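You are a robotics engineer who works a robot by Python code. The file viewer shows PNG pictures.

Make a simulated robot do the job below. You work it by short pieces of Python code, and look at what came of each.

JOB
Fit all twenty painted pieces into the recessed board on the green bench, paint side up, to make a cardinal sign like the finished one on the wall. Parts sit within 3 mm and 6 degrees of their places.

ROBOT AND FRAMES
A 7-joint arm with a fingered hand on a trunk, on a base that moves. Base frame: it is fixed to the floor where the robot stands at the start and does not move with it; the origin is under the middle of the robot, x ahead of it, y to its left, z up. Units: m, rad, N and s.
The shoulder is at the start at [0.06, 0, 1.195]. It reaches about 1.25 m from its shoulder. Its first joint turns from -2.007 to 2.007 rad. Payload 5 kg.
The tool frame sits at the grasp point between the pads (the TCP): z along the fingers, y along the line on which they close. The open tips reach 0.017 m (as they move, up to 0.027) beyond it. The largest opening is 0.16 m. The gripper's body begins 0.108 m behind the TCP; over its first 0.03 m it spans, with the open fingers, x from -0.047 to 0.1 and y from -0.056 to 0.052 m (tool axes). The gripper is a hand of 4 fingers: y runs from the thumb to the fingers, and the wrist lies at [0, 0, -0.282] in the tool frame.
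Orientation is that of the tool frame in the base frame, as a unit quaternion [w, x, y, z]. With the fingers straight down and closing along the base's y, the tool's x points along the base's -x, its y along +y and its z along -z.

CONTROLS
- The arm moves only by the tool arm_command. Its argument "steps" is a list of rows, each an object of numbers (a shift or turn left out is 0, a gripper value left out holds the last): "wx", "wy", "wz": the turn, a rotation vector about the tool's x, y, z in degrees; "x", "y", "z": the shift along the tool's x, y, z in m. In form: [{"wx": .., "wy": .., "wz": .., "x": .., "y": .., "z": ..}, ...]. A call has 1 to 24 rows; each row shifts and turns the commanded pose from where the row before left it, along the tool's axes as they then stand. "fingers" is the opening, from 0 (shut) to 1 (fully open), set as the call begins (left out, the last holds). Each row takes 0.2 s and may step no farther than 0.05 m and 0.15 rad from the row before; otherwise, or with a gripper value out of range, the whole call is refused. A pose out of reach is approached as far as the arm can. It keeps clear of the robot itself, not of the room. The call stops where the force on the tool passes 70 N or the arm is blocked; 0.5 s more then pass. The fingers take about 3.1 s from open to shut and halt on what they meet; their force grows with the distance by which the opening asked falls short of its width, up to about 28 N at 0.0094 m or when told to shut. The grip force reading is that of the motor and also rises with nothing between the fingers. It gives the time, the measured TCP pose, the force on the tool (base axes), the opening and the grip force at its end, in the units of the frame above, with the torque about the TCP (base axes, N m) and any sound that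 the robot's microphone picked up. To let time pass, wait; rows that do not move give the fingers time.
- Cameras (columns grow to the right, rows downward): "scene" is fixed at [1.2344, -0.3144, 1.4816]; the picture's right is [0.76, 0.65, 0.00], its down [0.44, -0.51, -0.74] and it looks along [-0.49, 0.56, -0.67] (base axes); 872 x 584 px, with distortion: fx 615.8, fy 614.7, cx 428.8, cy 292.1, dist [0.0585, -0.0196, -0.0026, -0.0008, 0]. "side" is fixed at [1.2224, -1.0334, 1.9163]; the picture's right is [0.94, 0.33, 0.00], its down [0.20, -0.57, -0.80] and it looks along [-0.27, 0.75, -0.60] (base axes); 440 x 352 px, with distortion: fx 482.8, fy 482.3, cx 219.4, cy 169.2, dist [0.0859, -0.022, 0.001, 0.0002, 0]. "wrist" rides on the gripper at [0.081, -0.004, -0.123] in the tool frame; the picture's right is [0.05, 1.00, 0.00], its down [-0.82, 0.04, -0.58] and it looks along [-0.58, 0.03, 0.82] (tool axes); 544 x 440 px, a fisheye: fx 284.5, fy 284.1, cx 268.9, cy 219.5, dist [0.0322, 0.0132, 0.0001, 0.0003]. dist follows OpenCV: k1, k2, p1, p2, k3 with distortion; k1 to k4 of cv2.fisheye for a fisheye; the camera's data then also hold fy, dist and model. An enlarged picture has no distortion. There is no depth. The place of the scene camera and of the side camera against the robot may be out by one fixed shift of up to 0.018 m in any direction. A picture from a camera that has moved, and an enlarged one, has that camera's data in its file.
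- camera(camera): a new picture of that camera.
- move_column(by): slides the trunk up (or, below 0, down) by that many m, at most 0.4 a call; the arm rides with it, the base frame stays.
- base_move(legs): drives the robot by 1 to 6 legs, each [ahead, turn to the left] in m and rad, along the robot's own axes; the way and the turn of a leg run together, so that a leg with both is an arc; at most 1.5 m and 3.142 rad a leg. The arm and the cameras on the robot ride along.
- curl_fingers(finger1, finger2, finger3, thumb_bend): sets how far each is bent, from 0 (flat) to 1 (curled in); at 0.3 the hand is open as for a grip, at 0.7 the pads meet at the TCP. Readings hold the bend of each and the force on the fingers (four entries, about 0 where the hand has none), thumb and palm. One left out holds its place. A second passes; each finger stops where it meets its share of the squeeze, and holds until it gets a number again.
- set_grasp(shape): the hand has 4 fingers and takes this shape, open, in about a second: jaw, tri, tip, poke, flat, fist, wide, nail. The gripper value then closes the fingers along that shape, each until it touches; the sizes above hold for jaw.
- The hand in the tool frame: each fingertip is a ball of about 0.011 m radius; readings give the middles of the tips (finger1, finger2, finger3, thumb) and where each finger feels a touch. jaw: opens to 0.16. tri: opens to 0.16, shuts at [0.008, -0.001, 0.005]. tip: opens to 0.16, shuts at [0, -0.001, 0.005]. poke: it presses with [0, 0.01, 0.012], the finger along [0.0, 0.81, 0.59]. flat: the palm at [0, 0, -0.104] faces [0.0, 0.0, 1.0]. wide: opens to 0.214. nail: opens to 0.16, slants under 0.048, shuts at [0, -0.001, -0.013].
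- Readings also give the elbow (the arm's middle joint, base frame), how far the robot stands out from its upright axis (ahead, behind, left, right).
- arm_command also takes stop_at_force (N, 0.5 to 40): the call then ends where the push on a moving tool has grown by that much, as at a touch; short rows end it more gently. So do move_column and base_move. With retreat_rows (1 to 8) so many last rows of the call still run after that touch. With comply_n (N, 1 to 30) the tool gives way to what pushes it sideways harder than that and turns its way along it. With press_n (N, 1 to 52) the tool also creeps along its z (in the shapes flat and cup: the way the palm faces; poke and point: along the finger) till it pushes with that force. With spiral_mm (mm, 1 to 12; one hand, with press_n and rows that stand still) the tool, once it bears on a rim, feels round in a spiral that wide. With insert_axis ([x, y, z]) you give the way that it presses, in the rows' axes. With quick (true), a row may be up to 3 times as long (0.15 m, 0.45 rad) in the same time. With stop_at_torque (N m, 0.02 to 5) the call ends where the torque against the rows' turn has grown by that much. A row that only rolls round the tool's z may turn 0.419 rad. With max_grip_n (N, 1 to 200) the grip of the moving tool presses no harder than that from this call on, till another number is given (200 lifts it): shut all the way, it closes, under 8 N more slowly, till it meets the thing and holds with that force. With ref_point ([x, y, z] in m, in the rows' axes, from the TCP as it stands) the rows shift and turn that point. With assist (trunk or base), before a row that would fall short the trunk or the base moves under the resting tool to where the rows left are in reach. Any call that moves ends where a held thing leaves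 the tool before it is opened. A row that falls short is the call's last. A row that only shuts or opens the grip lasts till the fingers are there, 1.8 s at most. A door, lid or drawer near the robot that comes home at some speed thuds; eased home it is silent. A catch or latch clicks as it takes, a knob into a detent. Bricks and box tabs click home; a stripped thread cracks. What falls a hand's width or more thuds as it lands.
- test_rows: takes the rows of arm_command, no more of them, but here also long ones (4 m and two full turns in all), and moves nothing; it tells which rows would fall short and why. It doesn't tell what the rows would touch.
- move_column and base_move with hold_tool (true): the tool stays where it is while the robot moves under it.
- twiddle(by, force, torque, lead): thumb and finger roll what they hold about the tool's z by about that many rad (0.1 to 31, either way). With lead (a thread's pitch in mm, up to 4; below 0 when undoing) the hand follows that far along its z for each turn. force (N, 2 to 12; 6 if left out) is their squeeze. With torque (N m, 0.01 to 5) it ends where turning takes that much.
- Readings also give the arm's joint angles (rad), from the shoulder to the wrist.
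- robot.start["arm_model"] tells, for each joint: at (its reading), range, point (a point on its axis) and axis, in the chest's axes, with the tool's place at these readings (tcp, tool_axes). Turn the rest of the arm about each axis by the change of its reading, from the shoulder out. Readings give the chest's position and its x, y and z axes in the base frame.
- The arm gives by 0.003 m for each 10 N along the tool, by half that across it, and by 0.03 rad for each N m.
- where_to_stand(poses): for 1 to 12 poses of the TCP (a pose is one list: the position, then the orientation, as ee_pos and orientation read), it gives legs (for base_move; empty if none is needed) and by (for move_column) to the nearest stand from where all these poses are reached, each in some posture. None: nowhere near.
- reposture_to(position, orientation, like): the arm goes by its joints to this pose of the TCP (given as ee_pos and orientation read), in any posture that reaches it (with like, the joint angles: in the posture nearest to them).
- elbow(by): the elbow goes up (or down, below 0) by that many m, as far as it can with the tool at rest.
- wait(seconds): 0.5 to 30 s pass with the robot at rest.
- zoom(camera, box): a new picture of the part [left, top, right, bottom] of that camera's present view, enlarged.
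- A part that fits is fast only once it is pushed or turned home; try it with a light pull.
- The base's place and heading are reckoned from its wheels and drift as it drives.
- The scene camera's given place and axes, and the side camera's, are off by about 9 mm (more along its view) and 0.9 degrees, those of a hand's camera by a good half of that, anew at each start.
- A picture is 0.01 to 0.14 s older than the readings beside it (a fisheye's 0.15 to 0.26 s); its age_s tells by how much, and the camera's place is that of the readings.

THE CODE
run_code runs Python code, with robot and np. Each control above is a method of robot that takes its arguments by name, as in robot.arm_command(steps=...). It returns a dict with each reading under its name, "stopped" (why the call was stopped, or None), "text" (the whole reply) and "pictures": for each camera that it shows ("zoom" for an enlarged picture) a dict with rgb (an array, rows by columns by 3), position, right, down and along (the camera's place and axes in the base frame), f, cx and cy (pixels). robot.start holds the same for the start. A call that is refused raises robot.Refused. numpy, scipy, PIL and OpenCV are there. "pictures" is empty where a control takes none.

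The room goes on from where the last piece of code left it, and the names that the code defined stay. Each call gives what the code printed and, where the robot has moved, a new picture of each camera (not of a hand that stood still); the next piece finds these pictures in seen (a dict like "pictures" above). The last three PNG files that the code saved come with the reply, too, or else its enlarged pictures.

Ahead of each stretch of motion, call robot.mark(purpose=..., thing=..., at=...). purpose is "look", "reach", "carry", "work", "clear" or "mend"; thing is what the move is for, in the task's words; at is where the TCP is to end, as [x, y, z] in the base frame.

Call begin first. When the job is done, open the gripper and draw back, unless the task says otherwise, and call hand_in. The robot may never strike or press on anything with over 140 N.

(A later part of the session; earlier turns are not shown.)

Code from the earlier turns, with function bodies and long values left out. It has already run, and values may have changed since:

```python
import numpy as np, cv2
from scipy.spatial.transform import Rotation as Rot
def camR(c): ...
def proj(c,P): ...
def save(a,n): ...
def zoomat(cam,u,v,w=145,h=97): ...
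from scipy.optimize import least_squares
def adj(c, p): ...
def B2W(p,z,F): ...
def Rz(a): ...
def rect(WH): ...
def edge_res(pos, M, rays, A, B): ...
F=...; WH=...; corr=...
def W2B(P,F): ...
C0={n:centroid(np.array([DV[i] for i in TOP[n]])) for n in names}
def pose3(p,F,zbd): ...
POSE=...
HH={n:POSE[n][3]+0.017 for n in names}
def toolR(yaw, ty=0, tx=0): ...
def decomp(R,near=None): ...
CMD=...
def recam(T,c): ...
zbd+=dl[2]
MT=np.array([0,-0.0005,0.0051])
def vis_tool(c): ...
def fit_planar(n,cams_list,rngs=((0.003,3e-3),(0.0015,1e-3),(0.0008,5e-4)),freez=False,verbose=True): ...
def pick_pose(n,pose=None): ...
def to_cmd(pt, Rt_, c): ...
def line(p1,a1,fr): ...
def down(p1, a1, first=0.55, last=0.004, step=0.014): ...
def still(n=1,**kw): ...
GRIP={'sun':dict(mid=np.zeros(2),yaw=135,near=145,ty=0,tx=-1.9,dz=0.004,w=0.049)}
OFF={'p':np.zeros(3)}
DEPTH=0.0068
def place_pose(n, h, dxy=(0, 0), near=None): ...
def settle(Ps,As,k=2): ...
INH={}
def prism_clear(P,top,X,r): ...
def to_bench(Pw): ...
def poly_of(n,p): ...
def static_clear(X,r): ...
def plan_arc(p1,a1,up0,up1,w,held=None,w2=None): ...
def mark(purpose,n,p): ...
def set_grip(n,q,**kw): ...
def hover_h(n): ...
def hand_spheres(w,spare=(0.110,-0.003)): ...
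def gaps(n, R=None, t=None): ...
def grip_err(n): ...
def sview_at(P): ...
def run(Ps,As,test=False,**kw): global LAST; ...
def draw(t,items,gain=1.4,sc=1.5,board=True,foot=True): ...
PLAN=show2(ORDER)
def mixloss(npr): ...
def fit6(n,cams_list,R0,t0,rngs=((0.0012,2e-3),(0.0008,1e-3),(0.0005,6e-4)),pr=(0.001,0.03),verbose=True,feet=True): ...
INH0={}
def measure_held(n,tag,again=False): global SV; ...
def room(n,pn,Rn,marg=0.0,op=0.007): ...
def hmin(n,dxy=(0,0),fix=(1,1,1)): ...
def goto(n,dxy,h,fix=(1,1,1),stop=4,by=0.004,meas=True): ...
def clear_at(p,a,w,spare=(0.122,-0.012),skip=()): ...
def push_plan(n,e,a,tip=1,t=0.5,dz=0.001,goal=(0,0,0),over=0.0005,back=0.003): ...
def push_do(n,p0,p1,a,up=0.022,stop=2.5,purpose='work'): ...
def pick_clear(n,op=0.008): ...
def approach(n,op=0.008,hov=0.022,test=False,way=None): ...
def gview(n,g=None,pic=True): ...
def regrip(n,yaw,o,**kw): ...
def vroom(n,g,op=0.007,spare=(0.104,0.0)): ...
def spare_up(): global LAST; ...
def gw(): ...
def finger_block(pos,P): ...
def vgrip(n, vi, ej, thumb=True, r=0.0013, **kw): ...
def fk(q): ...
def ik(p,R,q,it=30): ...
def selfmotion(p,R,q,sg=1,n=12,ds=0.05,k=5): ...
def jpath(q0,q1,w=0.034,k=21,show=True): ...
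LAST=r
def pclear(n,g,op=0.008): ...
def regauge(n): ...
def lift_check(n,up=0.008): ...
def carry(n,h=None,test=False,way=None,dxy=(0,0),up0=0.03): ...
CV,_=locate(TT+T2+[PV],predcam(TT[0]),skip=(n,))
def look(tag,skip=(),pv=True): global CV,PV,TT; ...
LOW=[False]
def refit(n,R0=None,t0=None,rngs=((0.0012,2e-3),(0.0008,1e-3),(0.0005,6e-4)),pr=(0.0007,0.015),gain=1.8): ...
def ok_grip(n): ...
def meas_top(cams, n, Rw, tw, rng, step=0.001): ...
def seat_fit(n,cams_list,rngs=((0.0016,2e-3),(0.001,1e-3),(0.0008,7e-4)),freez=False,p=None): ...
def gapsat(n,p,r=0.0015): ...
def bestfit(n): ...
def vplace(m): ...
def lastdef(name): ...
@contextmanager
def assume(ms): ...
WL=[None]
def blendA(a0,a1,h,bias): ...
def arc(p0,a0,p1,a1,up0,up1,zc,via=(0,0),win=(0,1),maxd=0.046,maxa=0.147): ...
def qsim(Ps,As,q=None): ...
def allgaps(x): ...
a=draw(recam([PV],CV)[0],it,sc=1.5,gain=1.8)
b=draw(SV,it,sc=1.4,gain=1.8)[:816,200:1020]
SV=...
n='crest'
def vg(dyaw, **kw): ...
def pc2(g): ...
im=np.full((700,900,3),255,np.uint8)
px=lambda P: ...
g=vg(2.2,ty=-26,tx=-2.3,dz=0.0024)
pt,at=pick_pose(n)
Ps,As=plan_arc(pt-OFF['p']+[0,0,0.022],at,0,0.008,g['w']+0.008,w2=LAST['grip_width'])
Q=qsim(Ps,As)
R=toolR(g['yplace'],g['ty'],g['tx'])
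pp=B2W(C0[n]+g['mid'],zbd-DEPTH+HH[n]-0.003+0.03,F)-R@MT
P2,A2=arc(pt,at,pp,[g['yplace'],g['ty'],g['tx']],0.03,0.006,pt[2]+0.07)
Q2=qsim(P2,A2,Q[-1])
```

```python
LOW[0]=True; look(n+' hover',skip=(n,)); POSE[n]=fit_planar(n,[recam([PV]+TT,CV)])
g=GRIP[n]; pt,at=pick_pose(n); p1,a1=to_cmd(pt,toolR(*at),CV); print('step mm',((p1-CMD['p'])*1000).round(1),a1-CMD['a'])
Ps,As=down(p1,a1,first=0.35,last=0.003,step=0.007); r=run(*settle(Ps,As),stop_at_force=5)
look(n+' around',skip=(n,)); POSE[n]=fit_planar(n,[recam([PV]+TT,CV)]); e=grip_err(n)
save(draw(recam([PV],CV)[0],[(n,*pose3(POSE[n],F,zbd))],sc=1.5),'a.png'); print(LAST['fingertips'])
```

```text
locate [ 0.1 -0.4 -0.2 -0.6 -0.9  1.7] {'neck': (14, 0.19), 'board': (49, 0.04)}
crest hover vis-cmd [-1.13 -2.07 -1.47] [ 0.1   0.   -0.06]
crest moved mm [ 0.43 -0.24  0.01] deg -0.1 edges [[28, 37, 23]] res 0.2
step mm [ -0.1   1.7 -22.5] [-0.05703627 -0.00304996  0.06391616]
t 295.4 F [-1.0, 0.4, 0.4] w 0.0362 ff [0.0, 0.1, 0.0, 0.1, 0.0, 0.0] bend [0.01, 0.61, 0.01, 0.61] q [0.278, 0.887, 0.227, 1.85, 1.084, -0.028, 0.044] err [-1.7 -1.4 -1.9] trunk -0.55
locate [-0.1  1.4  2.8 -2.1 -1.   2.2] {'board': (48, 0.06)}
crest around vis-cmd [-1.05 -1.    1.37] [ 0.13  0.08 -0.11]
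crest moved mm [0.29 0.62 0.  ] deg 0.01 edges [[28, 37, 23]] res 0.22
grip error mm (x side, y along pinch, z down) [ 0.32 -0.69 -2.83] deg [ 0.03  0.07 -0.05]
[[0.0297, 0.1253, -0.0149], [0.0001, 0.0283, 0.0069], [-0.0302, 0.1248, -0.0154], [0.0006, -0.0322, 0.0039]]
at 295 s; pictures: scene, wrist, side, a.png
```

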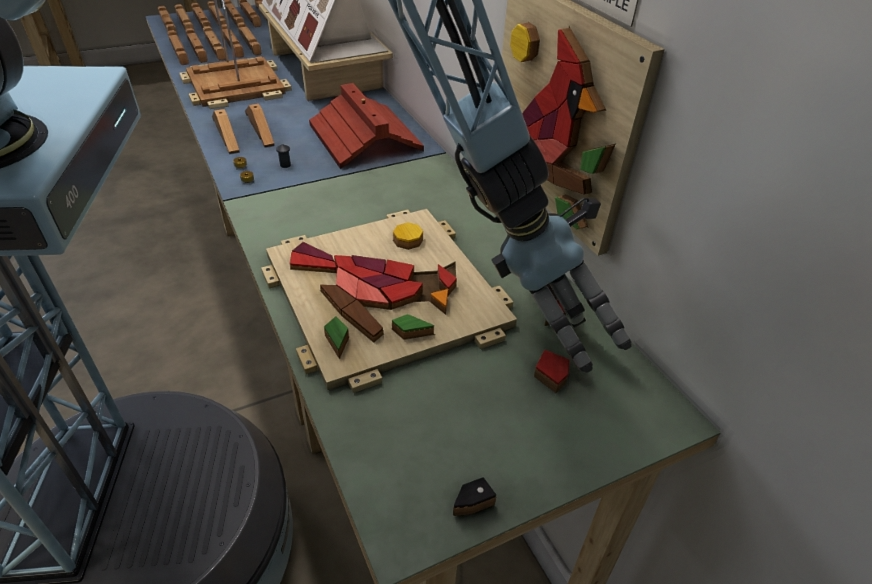

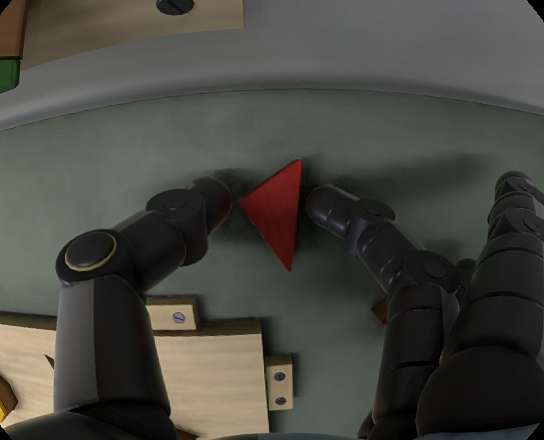

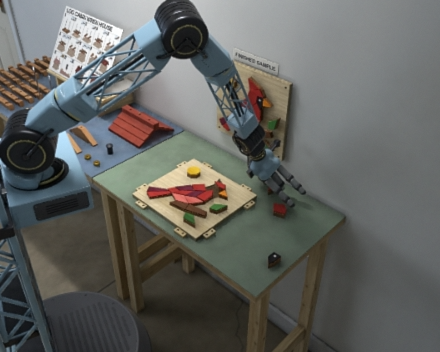

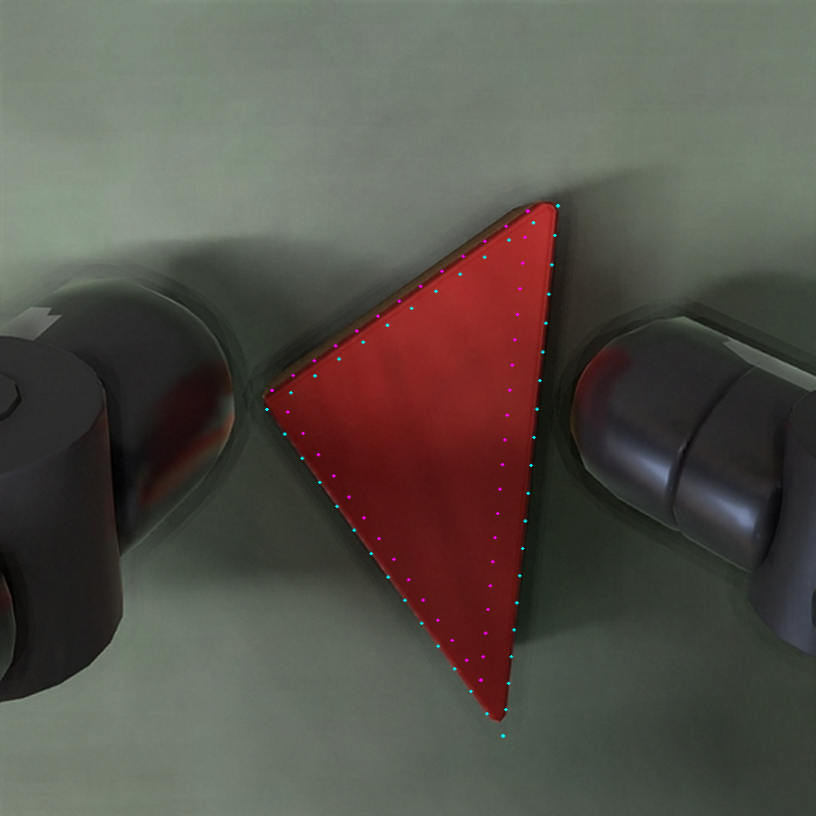

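```python
cams=[recam([PV]+TT,CV)]; pv,Rv=vis_tool(CV); R0,t0=pose3(POSE[n],F,zbd)
for dz_ in (0,0.002,0.004):
    Rp,tp=fit6(n,cams,R0,t0+[0,0.0003,dz_],rngs=((0.002,2e-3),(0.0012,1e-3),(0.0007,5e-4)),pr=(0.004,0.004,0.006,0.003,0.003,0.1))
    tips=np.array(LAST['fingertips']); B=(pv+tips[[1,3]]@Rv.T-tp)@Rp; print('balls in piece frame mm',(B*1000).round(1).tolist())
    pose=np.r_[W2B(tp,F),Rot.from_matrix(Rz(-F[2])@Rp).as_rotvec()[2],tp[2]-zbd]; old=POSE[n].copy(); POSE[n]=pose; grip_err(n); POSE[n]=old
save(draw(recam([PV],CV)[0],[(n,Rp,tp)],sc=1.5,gain=2),'a.png')
```

```text
crest fit6 mm [-0.01 -0.08  0.59] deg [-0.05  0.01  0.13] [{f0: (42, 0.01), f1: (56, 0.0)}]
balls in piece frame mm [[4.5, 23.7, -0.6], [-19.0, -32.1, -0.1]]
grip error mm (x side, y along pinch, z down) [ 0.15 -0.56 -2.24] deg [-0.1   0.07 -0.05]
crest fit6 mm [0.06 0.51 0.08] deg [-0.05  0.02  0.13] [{f0: (42, 0.01), f1: (56, 0.01)}]
balls in piece frame mm [[5.1, 23.7, -2.0], [-18.4, -32.1, -1.6]]
grip error mm (x side, y along pinch, z down) [-0.4  -0.32 -0.75] deg [-0.1   0.07 -0.05]
crest fit6 mm [ 0.12  1.11 -0.44] deg [-0.05  0.02  0.13] [{f0: (42, 0.0), f1: (56, 0.01)}]
balls in piece frame mm [[5.7, 23.7, -3.5], [-17.8, -32.1, -3.1]]
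grip error mm (x side, y along pinch, z down) [-0.95 -0.08  0.73] deg [-0.1   0.07 -0.05]
at 295 s; pictures: a.png
```

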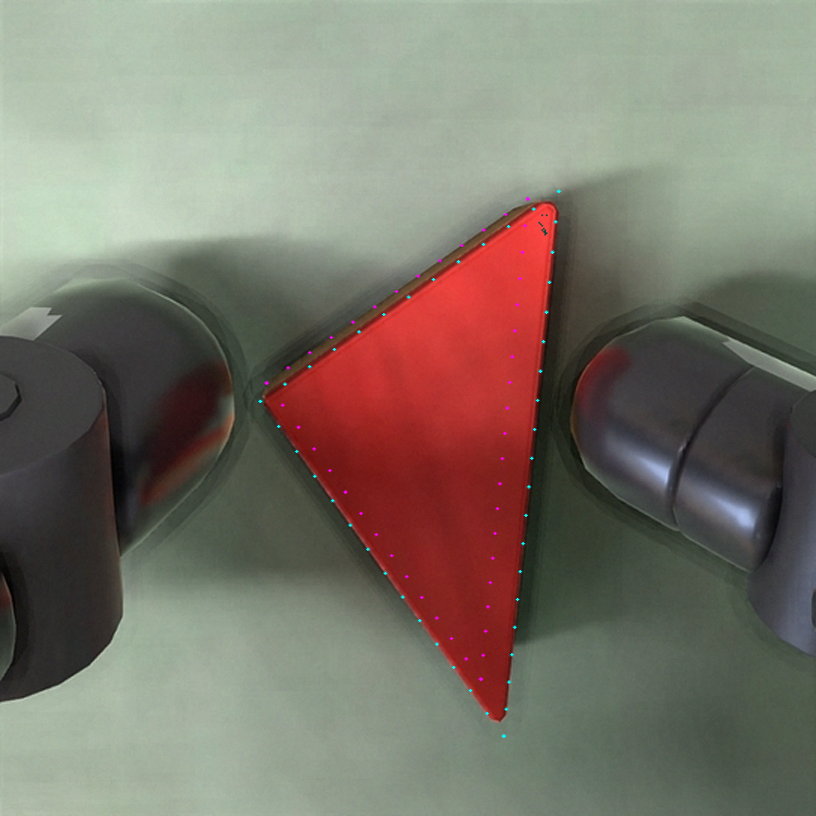

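```python
def top_fit(n,cams,p,rngs=((0.0016,2e-3),(0.001,1e-3),(0.0008,7e-4)),sz=0.006):
    p=p.copy(); p0=p.copy()
    for rng,sg in rngs:
        r_,a,b,E=meas_top(cams,n,*pose3(p,F,zbd),rng)
        def fun(x):
            Rw,t=pose3(x,F,zbd); return np.r_[edge_res(cams[0]['position'],camR(cams[0]),r_,a@Rw.T+t,b@Rw.T+t)/sg,(x-p0)/np.array([0.003,0.003,0.05,sz])]
        p=least_squares(fun,p,loss=mixloss(4),x_scale=[0.001,0.001,0.03,0.001]).x
    print('edges',np.bincount(E),'z',round((p[3]-HH[n]+0.017)*1000,2)); return p
for dz_ in (0.002,0.004):
    pose=top_fit(n,cams,POSE[n]+[0,0.0008,0,dz_]); old=POSE[n].copy(); POSE[n]=pose; grip_err(n); POSE[n]=old
    Rp,tp=pose3(pose,F,zbd); print('balls',(((pv+tips[[1,3]]@Rv.T-tp)@Rp)*1000).round(1).tolist())
a=draw(recam([PV],CV)[0],[(n,Rp,tp)],sc=1.5,gain=2); SV=sview_at(tp); b=draw(SV,[(n,*pose3(POSE[n],F,zbd))],sc=1.4,gain=2)[:816,200:1020]; save(np.hstack([a[:len(b)],b]),'a.png')
t=adj(zoomat('side',*proj(adj(robot.camera(camera='side')['pictures']['side'],corr.get('D',corr['S'])),tp)),corr.get('D',corr['S'])) if False else None; print(corr.keys())
```

```text
Traceback (most recent call last):
  File "code207", line 10, in <module>
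    pose=top_fit(n,cams,POSE[n]+[0,0.0008,0,dz_]); old=POSE[n].copy(); POSE[n]=pose; grip_err(n); POSE[n]=old
  File "code207", line 4, in top_fit
    r_,a,b,E=meas_top(cams,n,*pose3(p,F,zbd),rng)
             ~~~~~~~~^^^^^^^^^^^^^^^^^^^^^^^^^^^^
TypeError: list indices must be integers or slices, not str
at 295 s; pictures: none, as the robot has not moved
```

```python
for dz_ in (0.002,0.004):
    pose=top_fit(n,cams[0],POSE[n]+[0,0.0008,0,dz_]); old=POSE[n].copy(); POSE[n]=pose; grip_err(n); POSE[n]=old
    Rp,tp=pose3(pose,F,zbd); print('balls',(((pv+tips[[1,3]]@Rv.T-tp)@Rp)*1000).round(1).tolist())
a=draw(recam([PV],CV)[0],[(n,Rp,tp)],sc=1.5,gain=2); SV=sview_at(tp); b=draw(SV,[(n,*pose3(POSE[n],F,zbd))],sc=1.4,gain=2)[:816,200:1020]; save(np.hstack([a[:len(b)],b]),'a.png'); print(corr.keys())
```

```text
edges [41 55 33] z 5.09
grip error mm (x side, y along pinch, z down) [-1.06  0.04  2.25] deg [-0.15  0.07 -0.05]
balls [[5.9, 23.8, -5.0], [-17.7, -32.0, -4.6]]
edges [41 55 33] z 5.09
grip error mm (x side, y along pinch, z down) [-1.06  0.04  2.25] deg [-0.15  0.07 -0.05]
balls [[5.9, 23.8, -5.0], [-17.7, -32.0, -4.6]]
dict_keys(['S', 'W0', 'W1'])
at 295 s; pictures: a.png
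```

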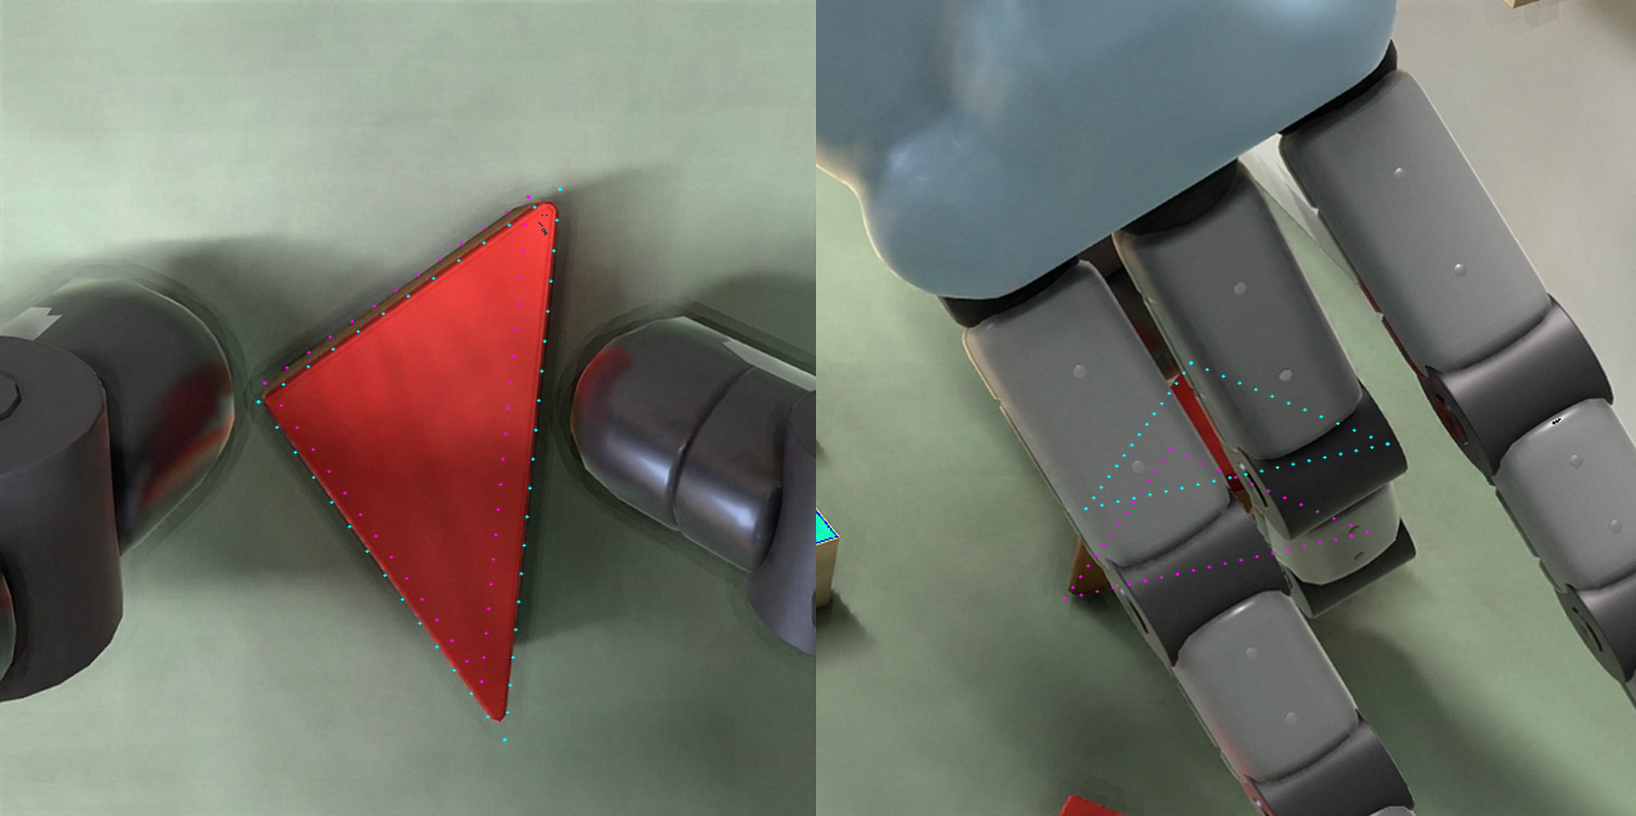

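```python
LOW[0]=False
g=GRIP[n]; r=run(*line(CMD['p']-toolR(CMD['a'][0])@np.array([-0.0012,0,0.0005]),CMD['a'],[1]),stop_at_force=5)
r=still(2,fingers=(g['w']-0.008)/0.16,max_grip_n=5); print('bend',r['bend'],r['fingertips'],r.get('touch'))
look(n+' grip',skip=(n,)); cams=[recam([PV]+TT,CV)]; pv,Rv=vis_tool(CV); tips=np.array(LAST['fingertips'])
p0=POSE[n].copy(); p0[3]=HH[n]-0.017
pose=top_fit(n,cams[0],p0,rngs=((0.003,3e-3),(0.0016,2e-3),(0.001,1e-3),(0.0008,7e-4)),sz=0.0001); Rp,tp=pose3(pose,F,zbd); print((pose-p0)*1000,'balls',(((pv+tips[[1,3]]@Rv.T-tp)@Rp)*1000).round(1).tolist())
save(draw(recam([PV],CV)[0],[(n,Rp,tp)],sc=1.5,gain=2),'a.png')
```

```text
t 296.1 F [0.2, -0.7, -0.1] w 0.0362 ff [0.0, 0.0, 0.0, 0.0, 0.0, 0.1] bend [0.01, 0.61, 0.01, 0.61] q [0.271, 0.887, 0.218, 1.847, 1.086, -0.023, 0.045] err [-0.7 -1.1 -1.1] trunk -0.55
t 297.4 F [-0.4, 0.1, 0.1] w 0.0268 ff [0.0, 5.0, 0.1, 0.0, 4.8, 0.0] bend [0.13, 0.64, 0.13, 0.63] q [0.271, 0.887, 0.22, 1.847, 1.086, -0.023, 0.045] err [-0.3 -1.3 -1.1] trunk -0.55
bend [0.13, 0.64, 0.13, 0.63] [[0.0304, 0.1107, -0.0041], [0.0, 0.0239, 0.0058], [-0.0306, 0.111, -0.0036], [-0.0001, -0.0266, 0.0041]] [None, [-0.0001, 0.0152, 0.0057], None, [-0.0011, -0.0152, 0.0042]]
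locate [0. 0. 0. 0. 0. 0.] {}
crest grip vis-cmd [-1.05 -1.    1.37] [ 0.  0. -0.]
edges [41 18 33] z 0.04
[-0.21705504 -0.42741541 15.7246892   0.04130574] balls [[1.9, 20.2, 1.2], [-18.3, -26.1, 0.7]]
at 297 s; pictures: scene, wrist, side, a.png
```

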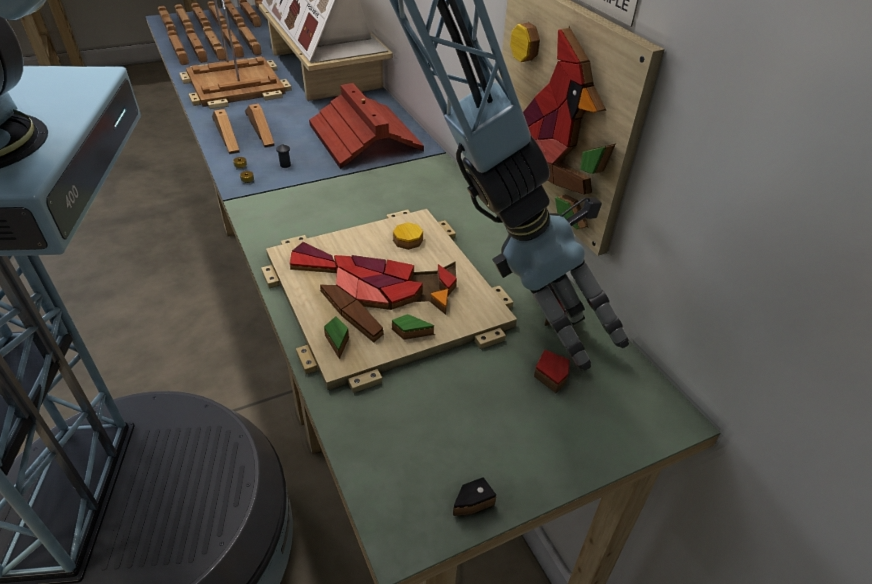

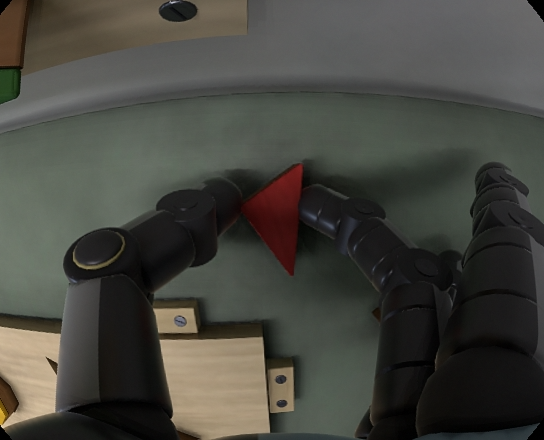

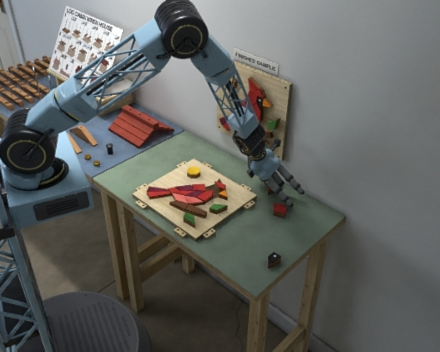

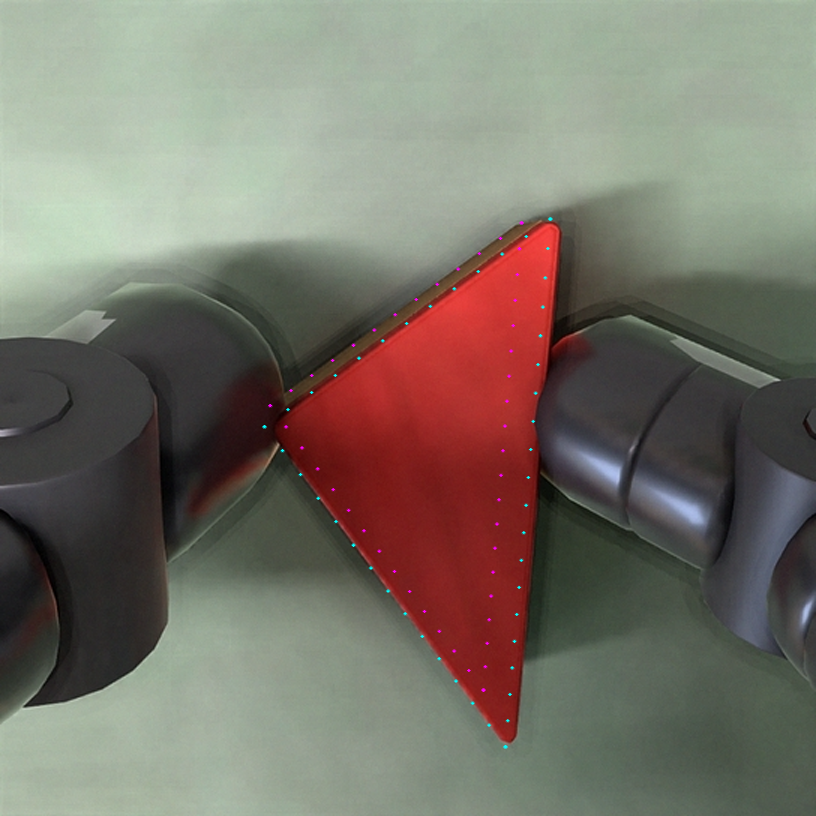

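```python
OFF['p']=np.array([-0.0011,-0.0015,-0.0014]); LOW[0]=True; look(n+' grip',skip=(n,)); LOW[0]=False
if OFF['p'][2]>-0.0003: OFF['p']=np.array([-0.0011,-0.0015,-0.0014]); look(n+' grip',skip=(n,))
cams=[recam([PV]+TT,CV)]; pv,Rv=vis_tool(CV)
pose=top_fit(n,cams[0],p0+[0.0008,0,0,0],rngs=((0.003,3e-3),(0.0016,2e-3),(0.001,1e-3),(0.0008,7e-4)),sz=0.0005); Rp,tp=pose3(pose,F,zbd); print((pose-p0)*1000,'balls',(((pv+tips[[1,3]]@Rv.T-tp)@Rp)*1000).round(1).tolist())
save(draw(recam([PV],CV)[0],[(n,Rp,tp)],sc=1.5,gain=1.7),'a.png')
```

```text
locate [-1.1  0.6 -0.1 -0.5 -1.2  2.7] {'board': (38, 0.06)}
crest grip vis-cmd [-1.99 -0.95 -1.49] [ 0.15 -0.01 -0.08]
edges [41 45 33] z 2.44
[-0.62295014 -0.03540509 20.36236326  2.44479312] balls [[2.5, 19.5, -4.0], [-17.9, -26.8, -4.6]]
at 297 s; pictures: a.png
```

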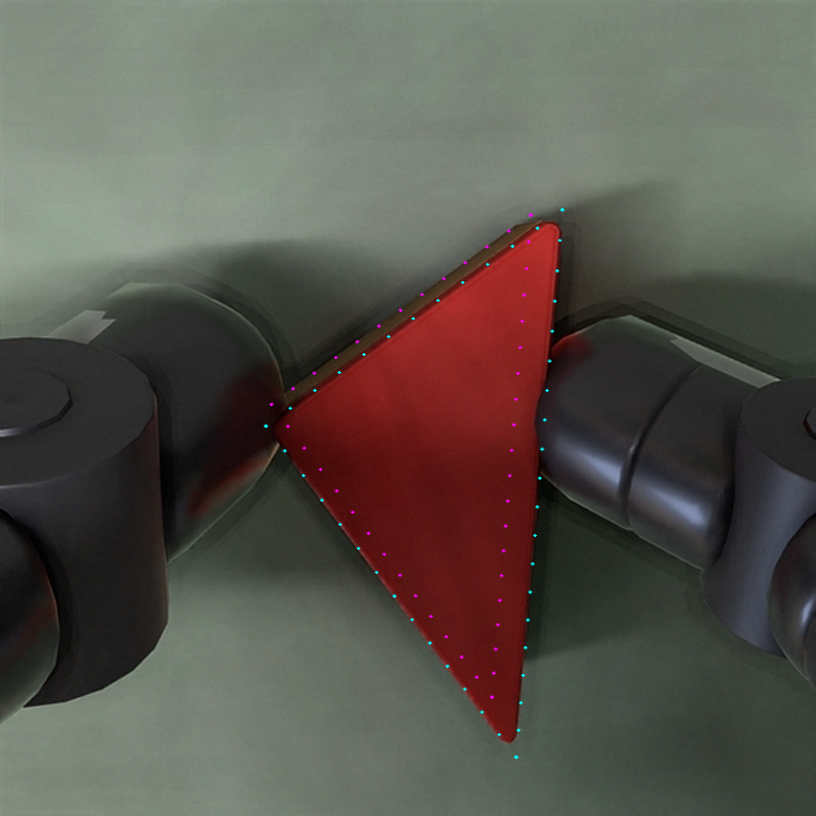

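```python
pz=pose.copy(); pz[3]=HH[n]-0.017+0.0008; pose=top_fit(n,cams[0],pz,rngs=((0.001,1e-3),(0.0008,7e-4)),sz=0.00001); Rp,tp=pose3(pose,F,zbd); print('balls',(((pv+tips[[1,3]]@Rv.T-tp)@Rp)*1000).round(1).tolist())
POSE[n]=pose; INH[n]=(Rv.T@Rp,Rv.T@(tp-pv)); INH0[n]=INH[n]; HELD=[n]
x=bestfit(n); SL[:]=[0.003,0]; WL[0]=None; OFF['p']=np.array([-0.0014,0,-0.0018]); d=(-0.0003,0.0004); print(hover_h(n))
h=hover_h(n)-0.001; pt,Rt_=place_pose(n,h,d); p1=pt-OFF['p']; a1=decomp(Rt_,GRIP[n]['yplace']); Ps,As=plan_arc(p1,a1,0.03,0.006,GRIP[n]['w'],held=n); print(np.c_[qsim(Ps,As).round(2),As.round(0),(to_bench(Ps)*1000).round()]); print(run(Ps,As,test=True))
```

```text
edges [41 43 33] z 0.8
balls [[2.4, 19.5, -2.4], [-18.3, -26.6, -2.9]]
crest best at [ 0.15 -0.19] 0.0 {'wall': 0.68, 'head': 0.76}
0.030707481081459112
path rows 15 clear low 12.8 wall 8.0 ((0.05, 0), 0)
[[  0.26   0.88   0.21   1.85   1.09  -0.02   0.05  -6.   -26.    -2.   170.   230.    31.  ]
 [  0.25   0.87   0.2    1.85   1.1   -0.     0.05  -6.   -26.    -2.   170.   230.    36.  ]
 [  0.23   0.84   0.16   1.86   1.1    0.02   0.06  -6.   -26.    -2.   170.   229.    46.  ]
 [  0.21   0.8    0.14   1.89   1.11   0.04   0.07  -6.   -26.    -2.   168.   221.    64.  ]
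 [  0.31   0.75   0.25   1.98   1.09  -0.     0.01  -3.   -26.    -2.   151.   193.    80.  ]
 [  0.38   0.73   0.32   2.03   1.01   0.02  -0.07   5.   -26.    -2.   131.   174.    87.  ]
 [  0.43   0.72   0.37   2.06   0.94   0.06  -0.14  13.   -26.    -2.   113.   160.    91.  ]
 [  0.45   0.72   0.39   2.08   0.87   0.1   -0.21  21.   -26.    -2.    95.   148.    93.  ]
 [  0.47   0.71   0.4    2.09   0.81   0.16  -0.27  29.   -26.    -2.    78.   138.    94.  ]
 [  0.47   0.71   0.4    2.1    0.75   0.21  -0.34  36.   -26.    -2.    62.   128.    93.  ]
 [  0.46   0.72   0.4    2.09   0.68   0.27  -0.4   44.   -26.    -2.    46.   120.    91.  ]
 [  0.45   0.73   0.4    2.09   0.62   0.32  -0.45  52.   -26.    -2.    33.   113.    87.  ]
 [  0.44   0.74   0.39   2.07   0.55   0.37  -0.51  60.   -26.    -2.    21.   107.    81.  ]
 [  0.43   0.76   0.39   2.05   0.51   0.4   -0.55  65.   -26.    -2.    17.   105.    74.  ]
 [  0.43   0.77   0.39   2.05   0.51   0.4   -0.55  65.   -26.    -2.    17.   105.    69.  ]]
15 every row is in reach

True
at 297 s; pictures: scene, wrist, side
```

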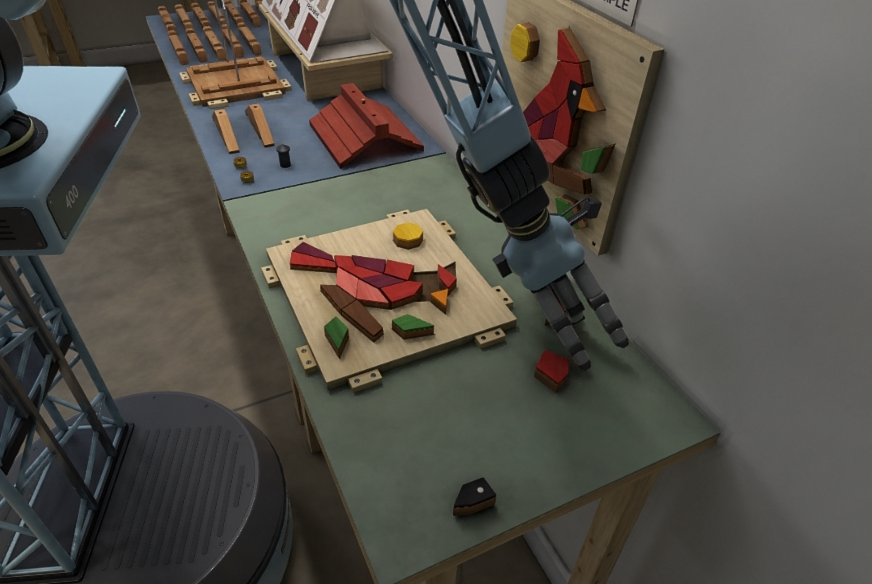

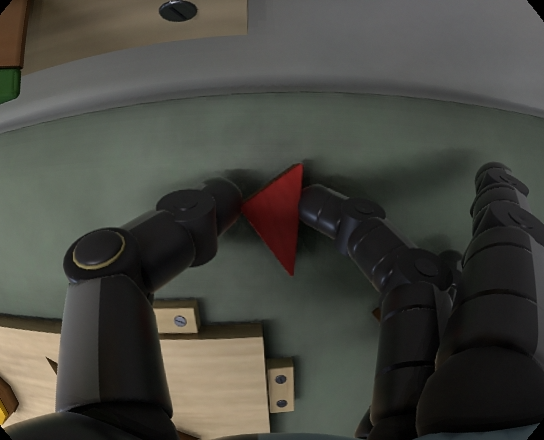

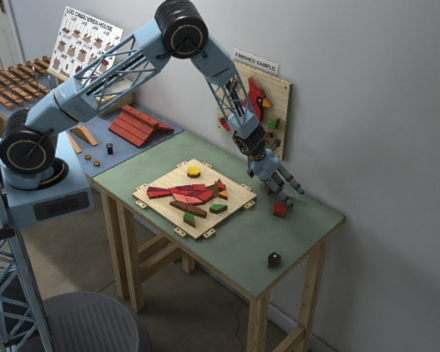

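```python
mark('carry',n,p1-[0,0,h]); r=run(*settle(Ps,As)); SL[:]=[0,0]; LOW[0]=True; measure_held(n,'over'); gaps(n); print(LAST['finger forces']); hmin(n)
```

```text
t 301.0 F [0.3, 0.8, -0.6] w 0.0268 ff [0.0, 4.9, 0.1, 0.0, 5.0, 0.0] bend [0.23, 0.64, 0.23, 0.63] q [0.421, 0.773, 0.374, 2.049, 0.529, 0.394, -0.565] err [-0.3 -0.8  0. ] trunk -0.55
locate [-0.6 -0.7 -0.1 -2.5 -3.8 -3. ] {'board': (207, 0.09)}
crest over vis-cmd [-1.49 -1.06 -1.78] [-0.16  0.25 -0.07]
starts [(131, 4), (90, 0), (83, -4), (66, 99)]
crest fit6 mm [-0.    0.08  0.19] deg [-1.27  0.22 -0.05] [{f0: (42, 0.04), f1: (44, 0.0), n2: (34, -0.0), b2: (32, 0.04)}, {f1: (43, 0.02), f2: (7, -0.18), n0: (25, -0.05), b0: (26, 0.03)}]
crest off mm top [-0.03 -0.4 ] bottom [-1.88 -1.34] over floor 30.84 tilt/yaw [-2.18  4.25 -0.37]
in-hand drift mm [ 0.6   0.2  -0.81] deg [3.33 3.15 1.98]
gaps {'wall': -1.46, 'head': -0.04}
[0.0, 4.9, 0.1, 0.0, 5.0, 0.0]
hand touches at foot height {'board': (4.9, [-6, -35, 17]), 'head': (6.9, [0, -28, 4])}
at 301 s; pictures: scene, wrist, side, a.png
```

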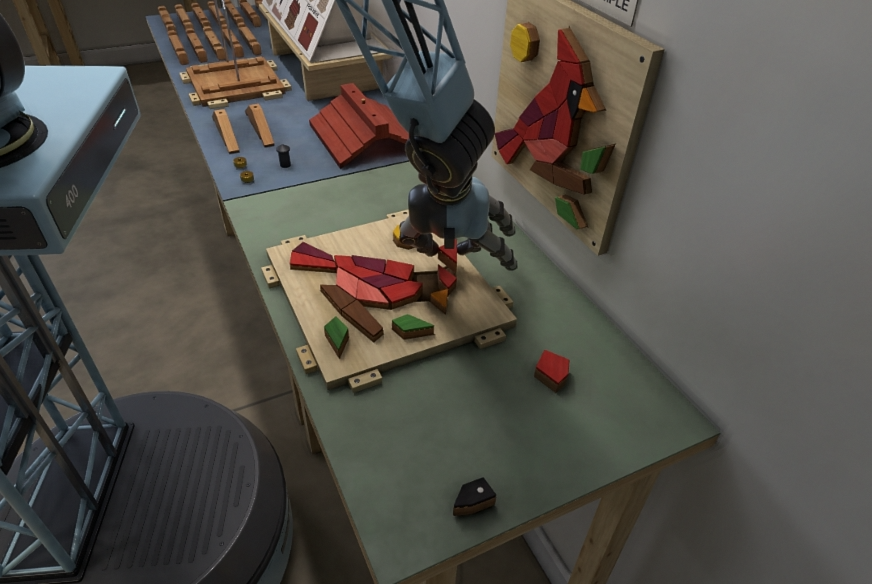

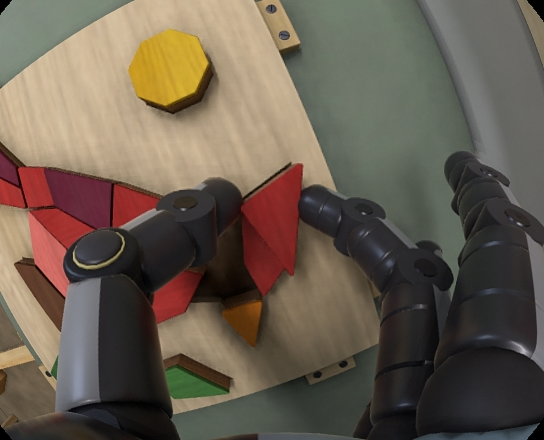

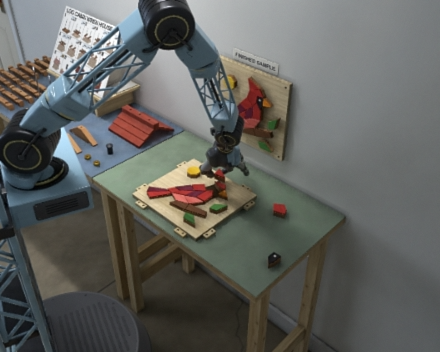

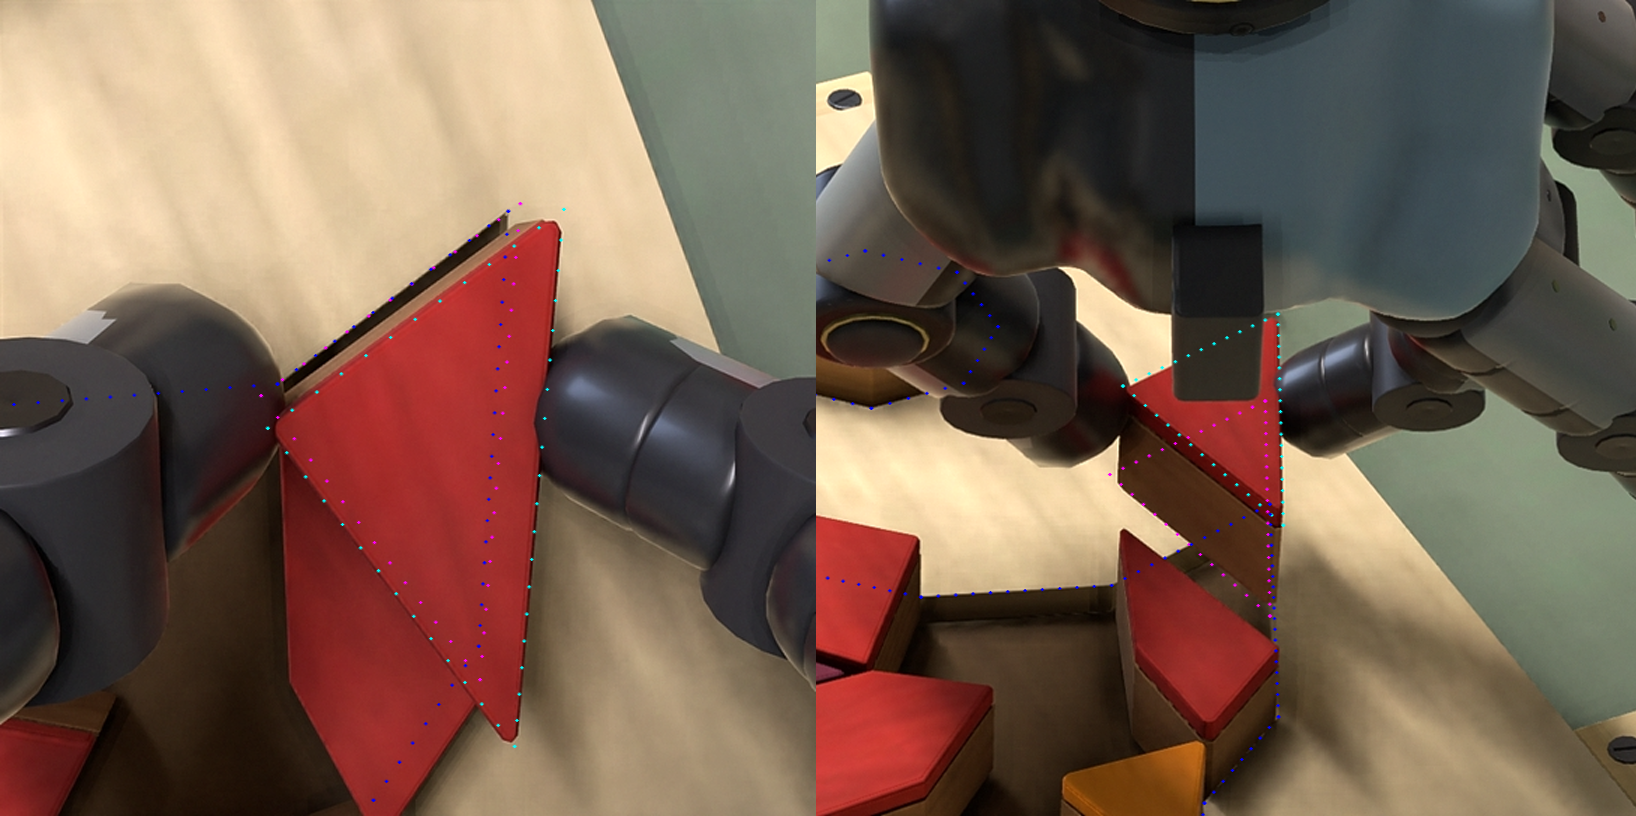

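```python
refit(n,rngs=((0.0007,1e-3),(0.0005,6e-4),(0.0004,5e-4)),pr=(0.001,0.012),gain=1.3); hmin(n)
```

```text
crest fit6 mm [-0.28  0.31  0.97] deg [-0.63  0.82 -0.47] [{f0: (42, -0.01), f1: (44, -0.02)}, {f1: (43, 0.05), f2: (12, 0.04), n0: (40, -0.02), b0: (33, 0.02)}]
crest off mm top [-0.31 -0.45] bottom [-0.41 -0.87] over floor 30.72 tilt/yaw [-0.95  0.23 -0.64]
in-hand drift mm [ 0.8   0.03 -0.69] deg [0.72 0.04 0.87]
gaps {'wall': -0.16, 'head': -0.07}
hand touches at foot height {'board': (2.7, [-6, -35, 17])}
at 301 s; pictures: a.png
```

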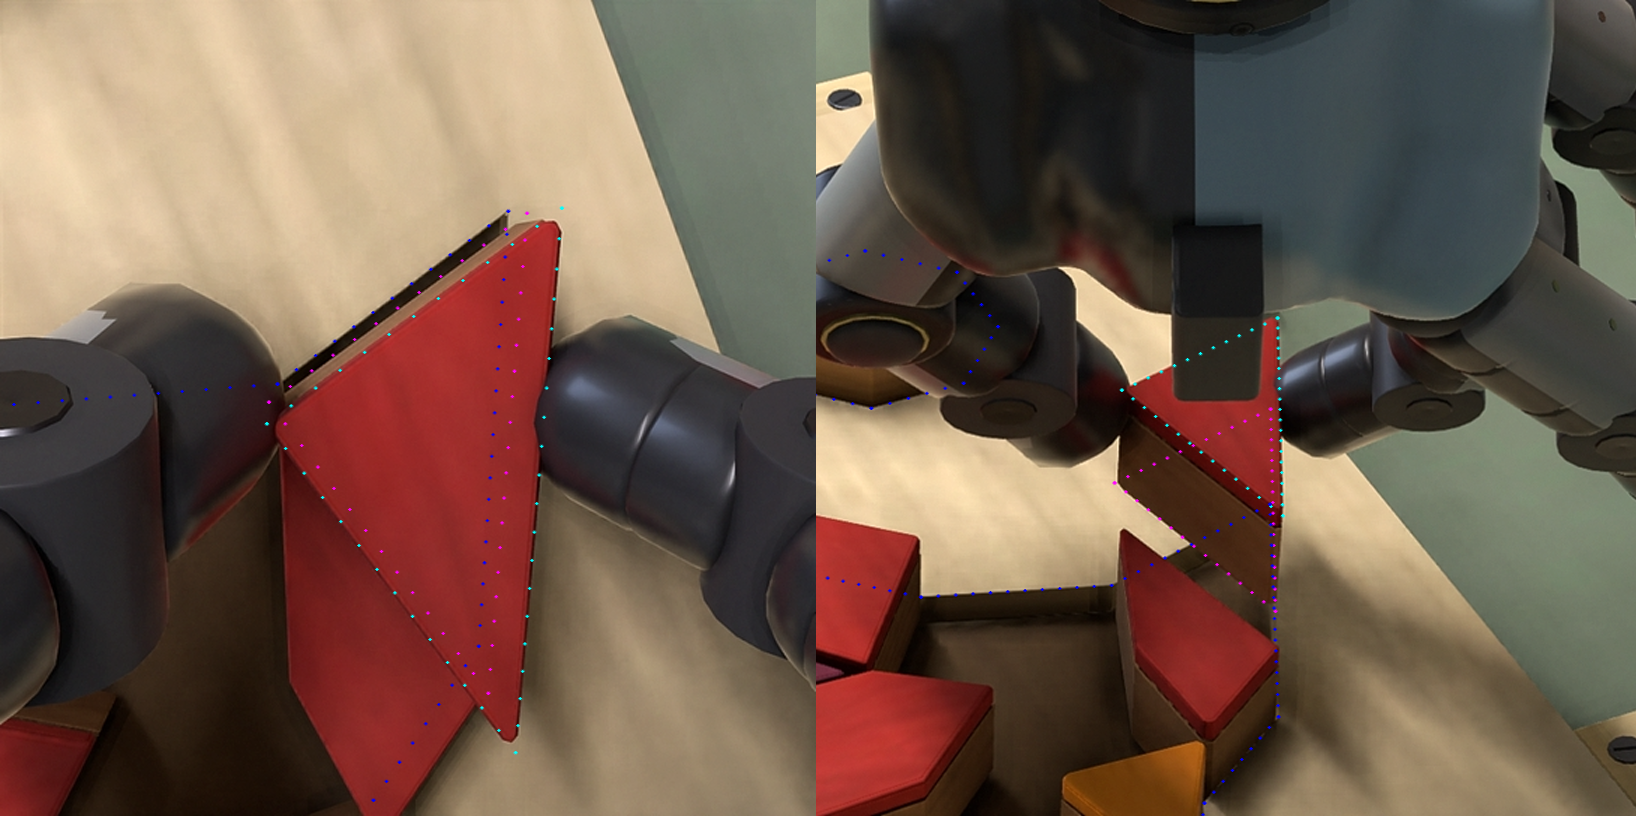

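```python
INH0[n]=INH[n]; r=goto(n,(0.0,0.0002),0.009,fix=(1,1,1),stop=3.5,by=0.004,meas=False); look(n+' down'); pv,Rv=vis_tool(CV); SV=sview_at(pv+Rv@INH[n][1])
refit(n,rngs=((0.0007,1e-3),(0.0005,6e-4),(0.0004,5e-4)),pr=(0.0006,0.01),gain=1.3); hmin(n); print(LAST['finger forces'])
```

```text
step mm [  0.55   0.39 -21.8 ] deg [ 0.63 -0.19 -0.96]
t 303.0 F [-0.7, -0.2, 0.7] w 0.0268 ff [0.0, 4.8, 0.0, 0.0, 4.8, 0.0] bend [0.23, 0.64, 0.23, 0.63] q [0.445, 0.826, 0.396, 2.042, 0.525, 0.354, -0.607] err [ 1.6 -1.8 -0.3] trunk -0.55
mean F [-0.01, 0.19, -0.17] touch [None, [0.0002, 0.0149, 0.0054], None, [-0.0011, -0.0152, 0.0044]]
locate [ 0.6  0.1 -0.1 -0.6  2.2 -1.3] {'board': (170, 0.09)}
crest down vis-cmd [-1.25 -1.09 -1.94] [-0.08 -0.06  0.12]
crest fit6 mm [ 0.07 -0.1   0.09] deg [-0.07 -0.17 -0.05] [{f0: (42, 0.01), f1: (44, -0.01)}, {f1: (39, 0.02), f2: (10, -0.03), n0: (39, -0.01)}]
crest off mm top [0.32 0.22] bottom [0.24 0.2 ] over floor 8.9 tilt/yaw [-0.03  0.18  0.06]
in-hand drift mm [-0.07 -0.01 -0.14] deg [-0.09 -0.16 -0.01]
gaps {'wall': 0.25, 'head': 1.14}
hand touches at foot height {'board': (2.7, [-6, -35, 17])}
[0.0, 4.8, 0.0, 0.0, 4.8, 0.0]
at 303 s; pictures: scene, wrist, side, a.png
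```

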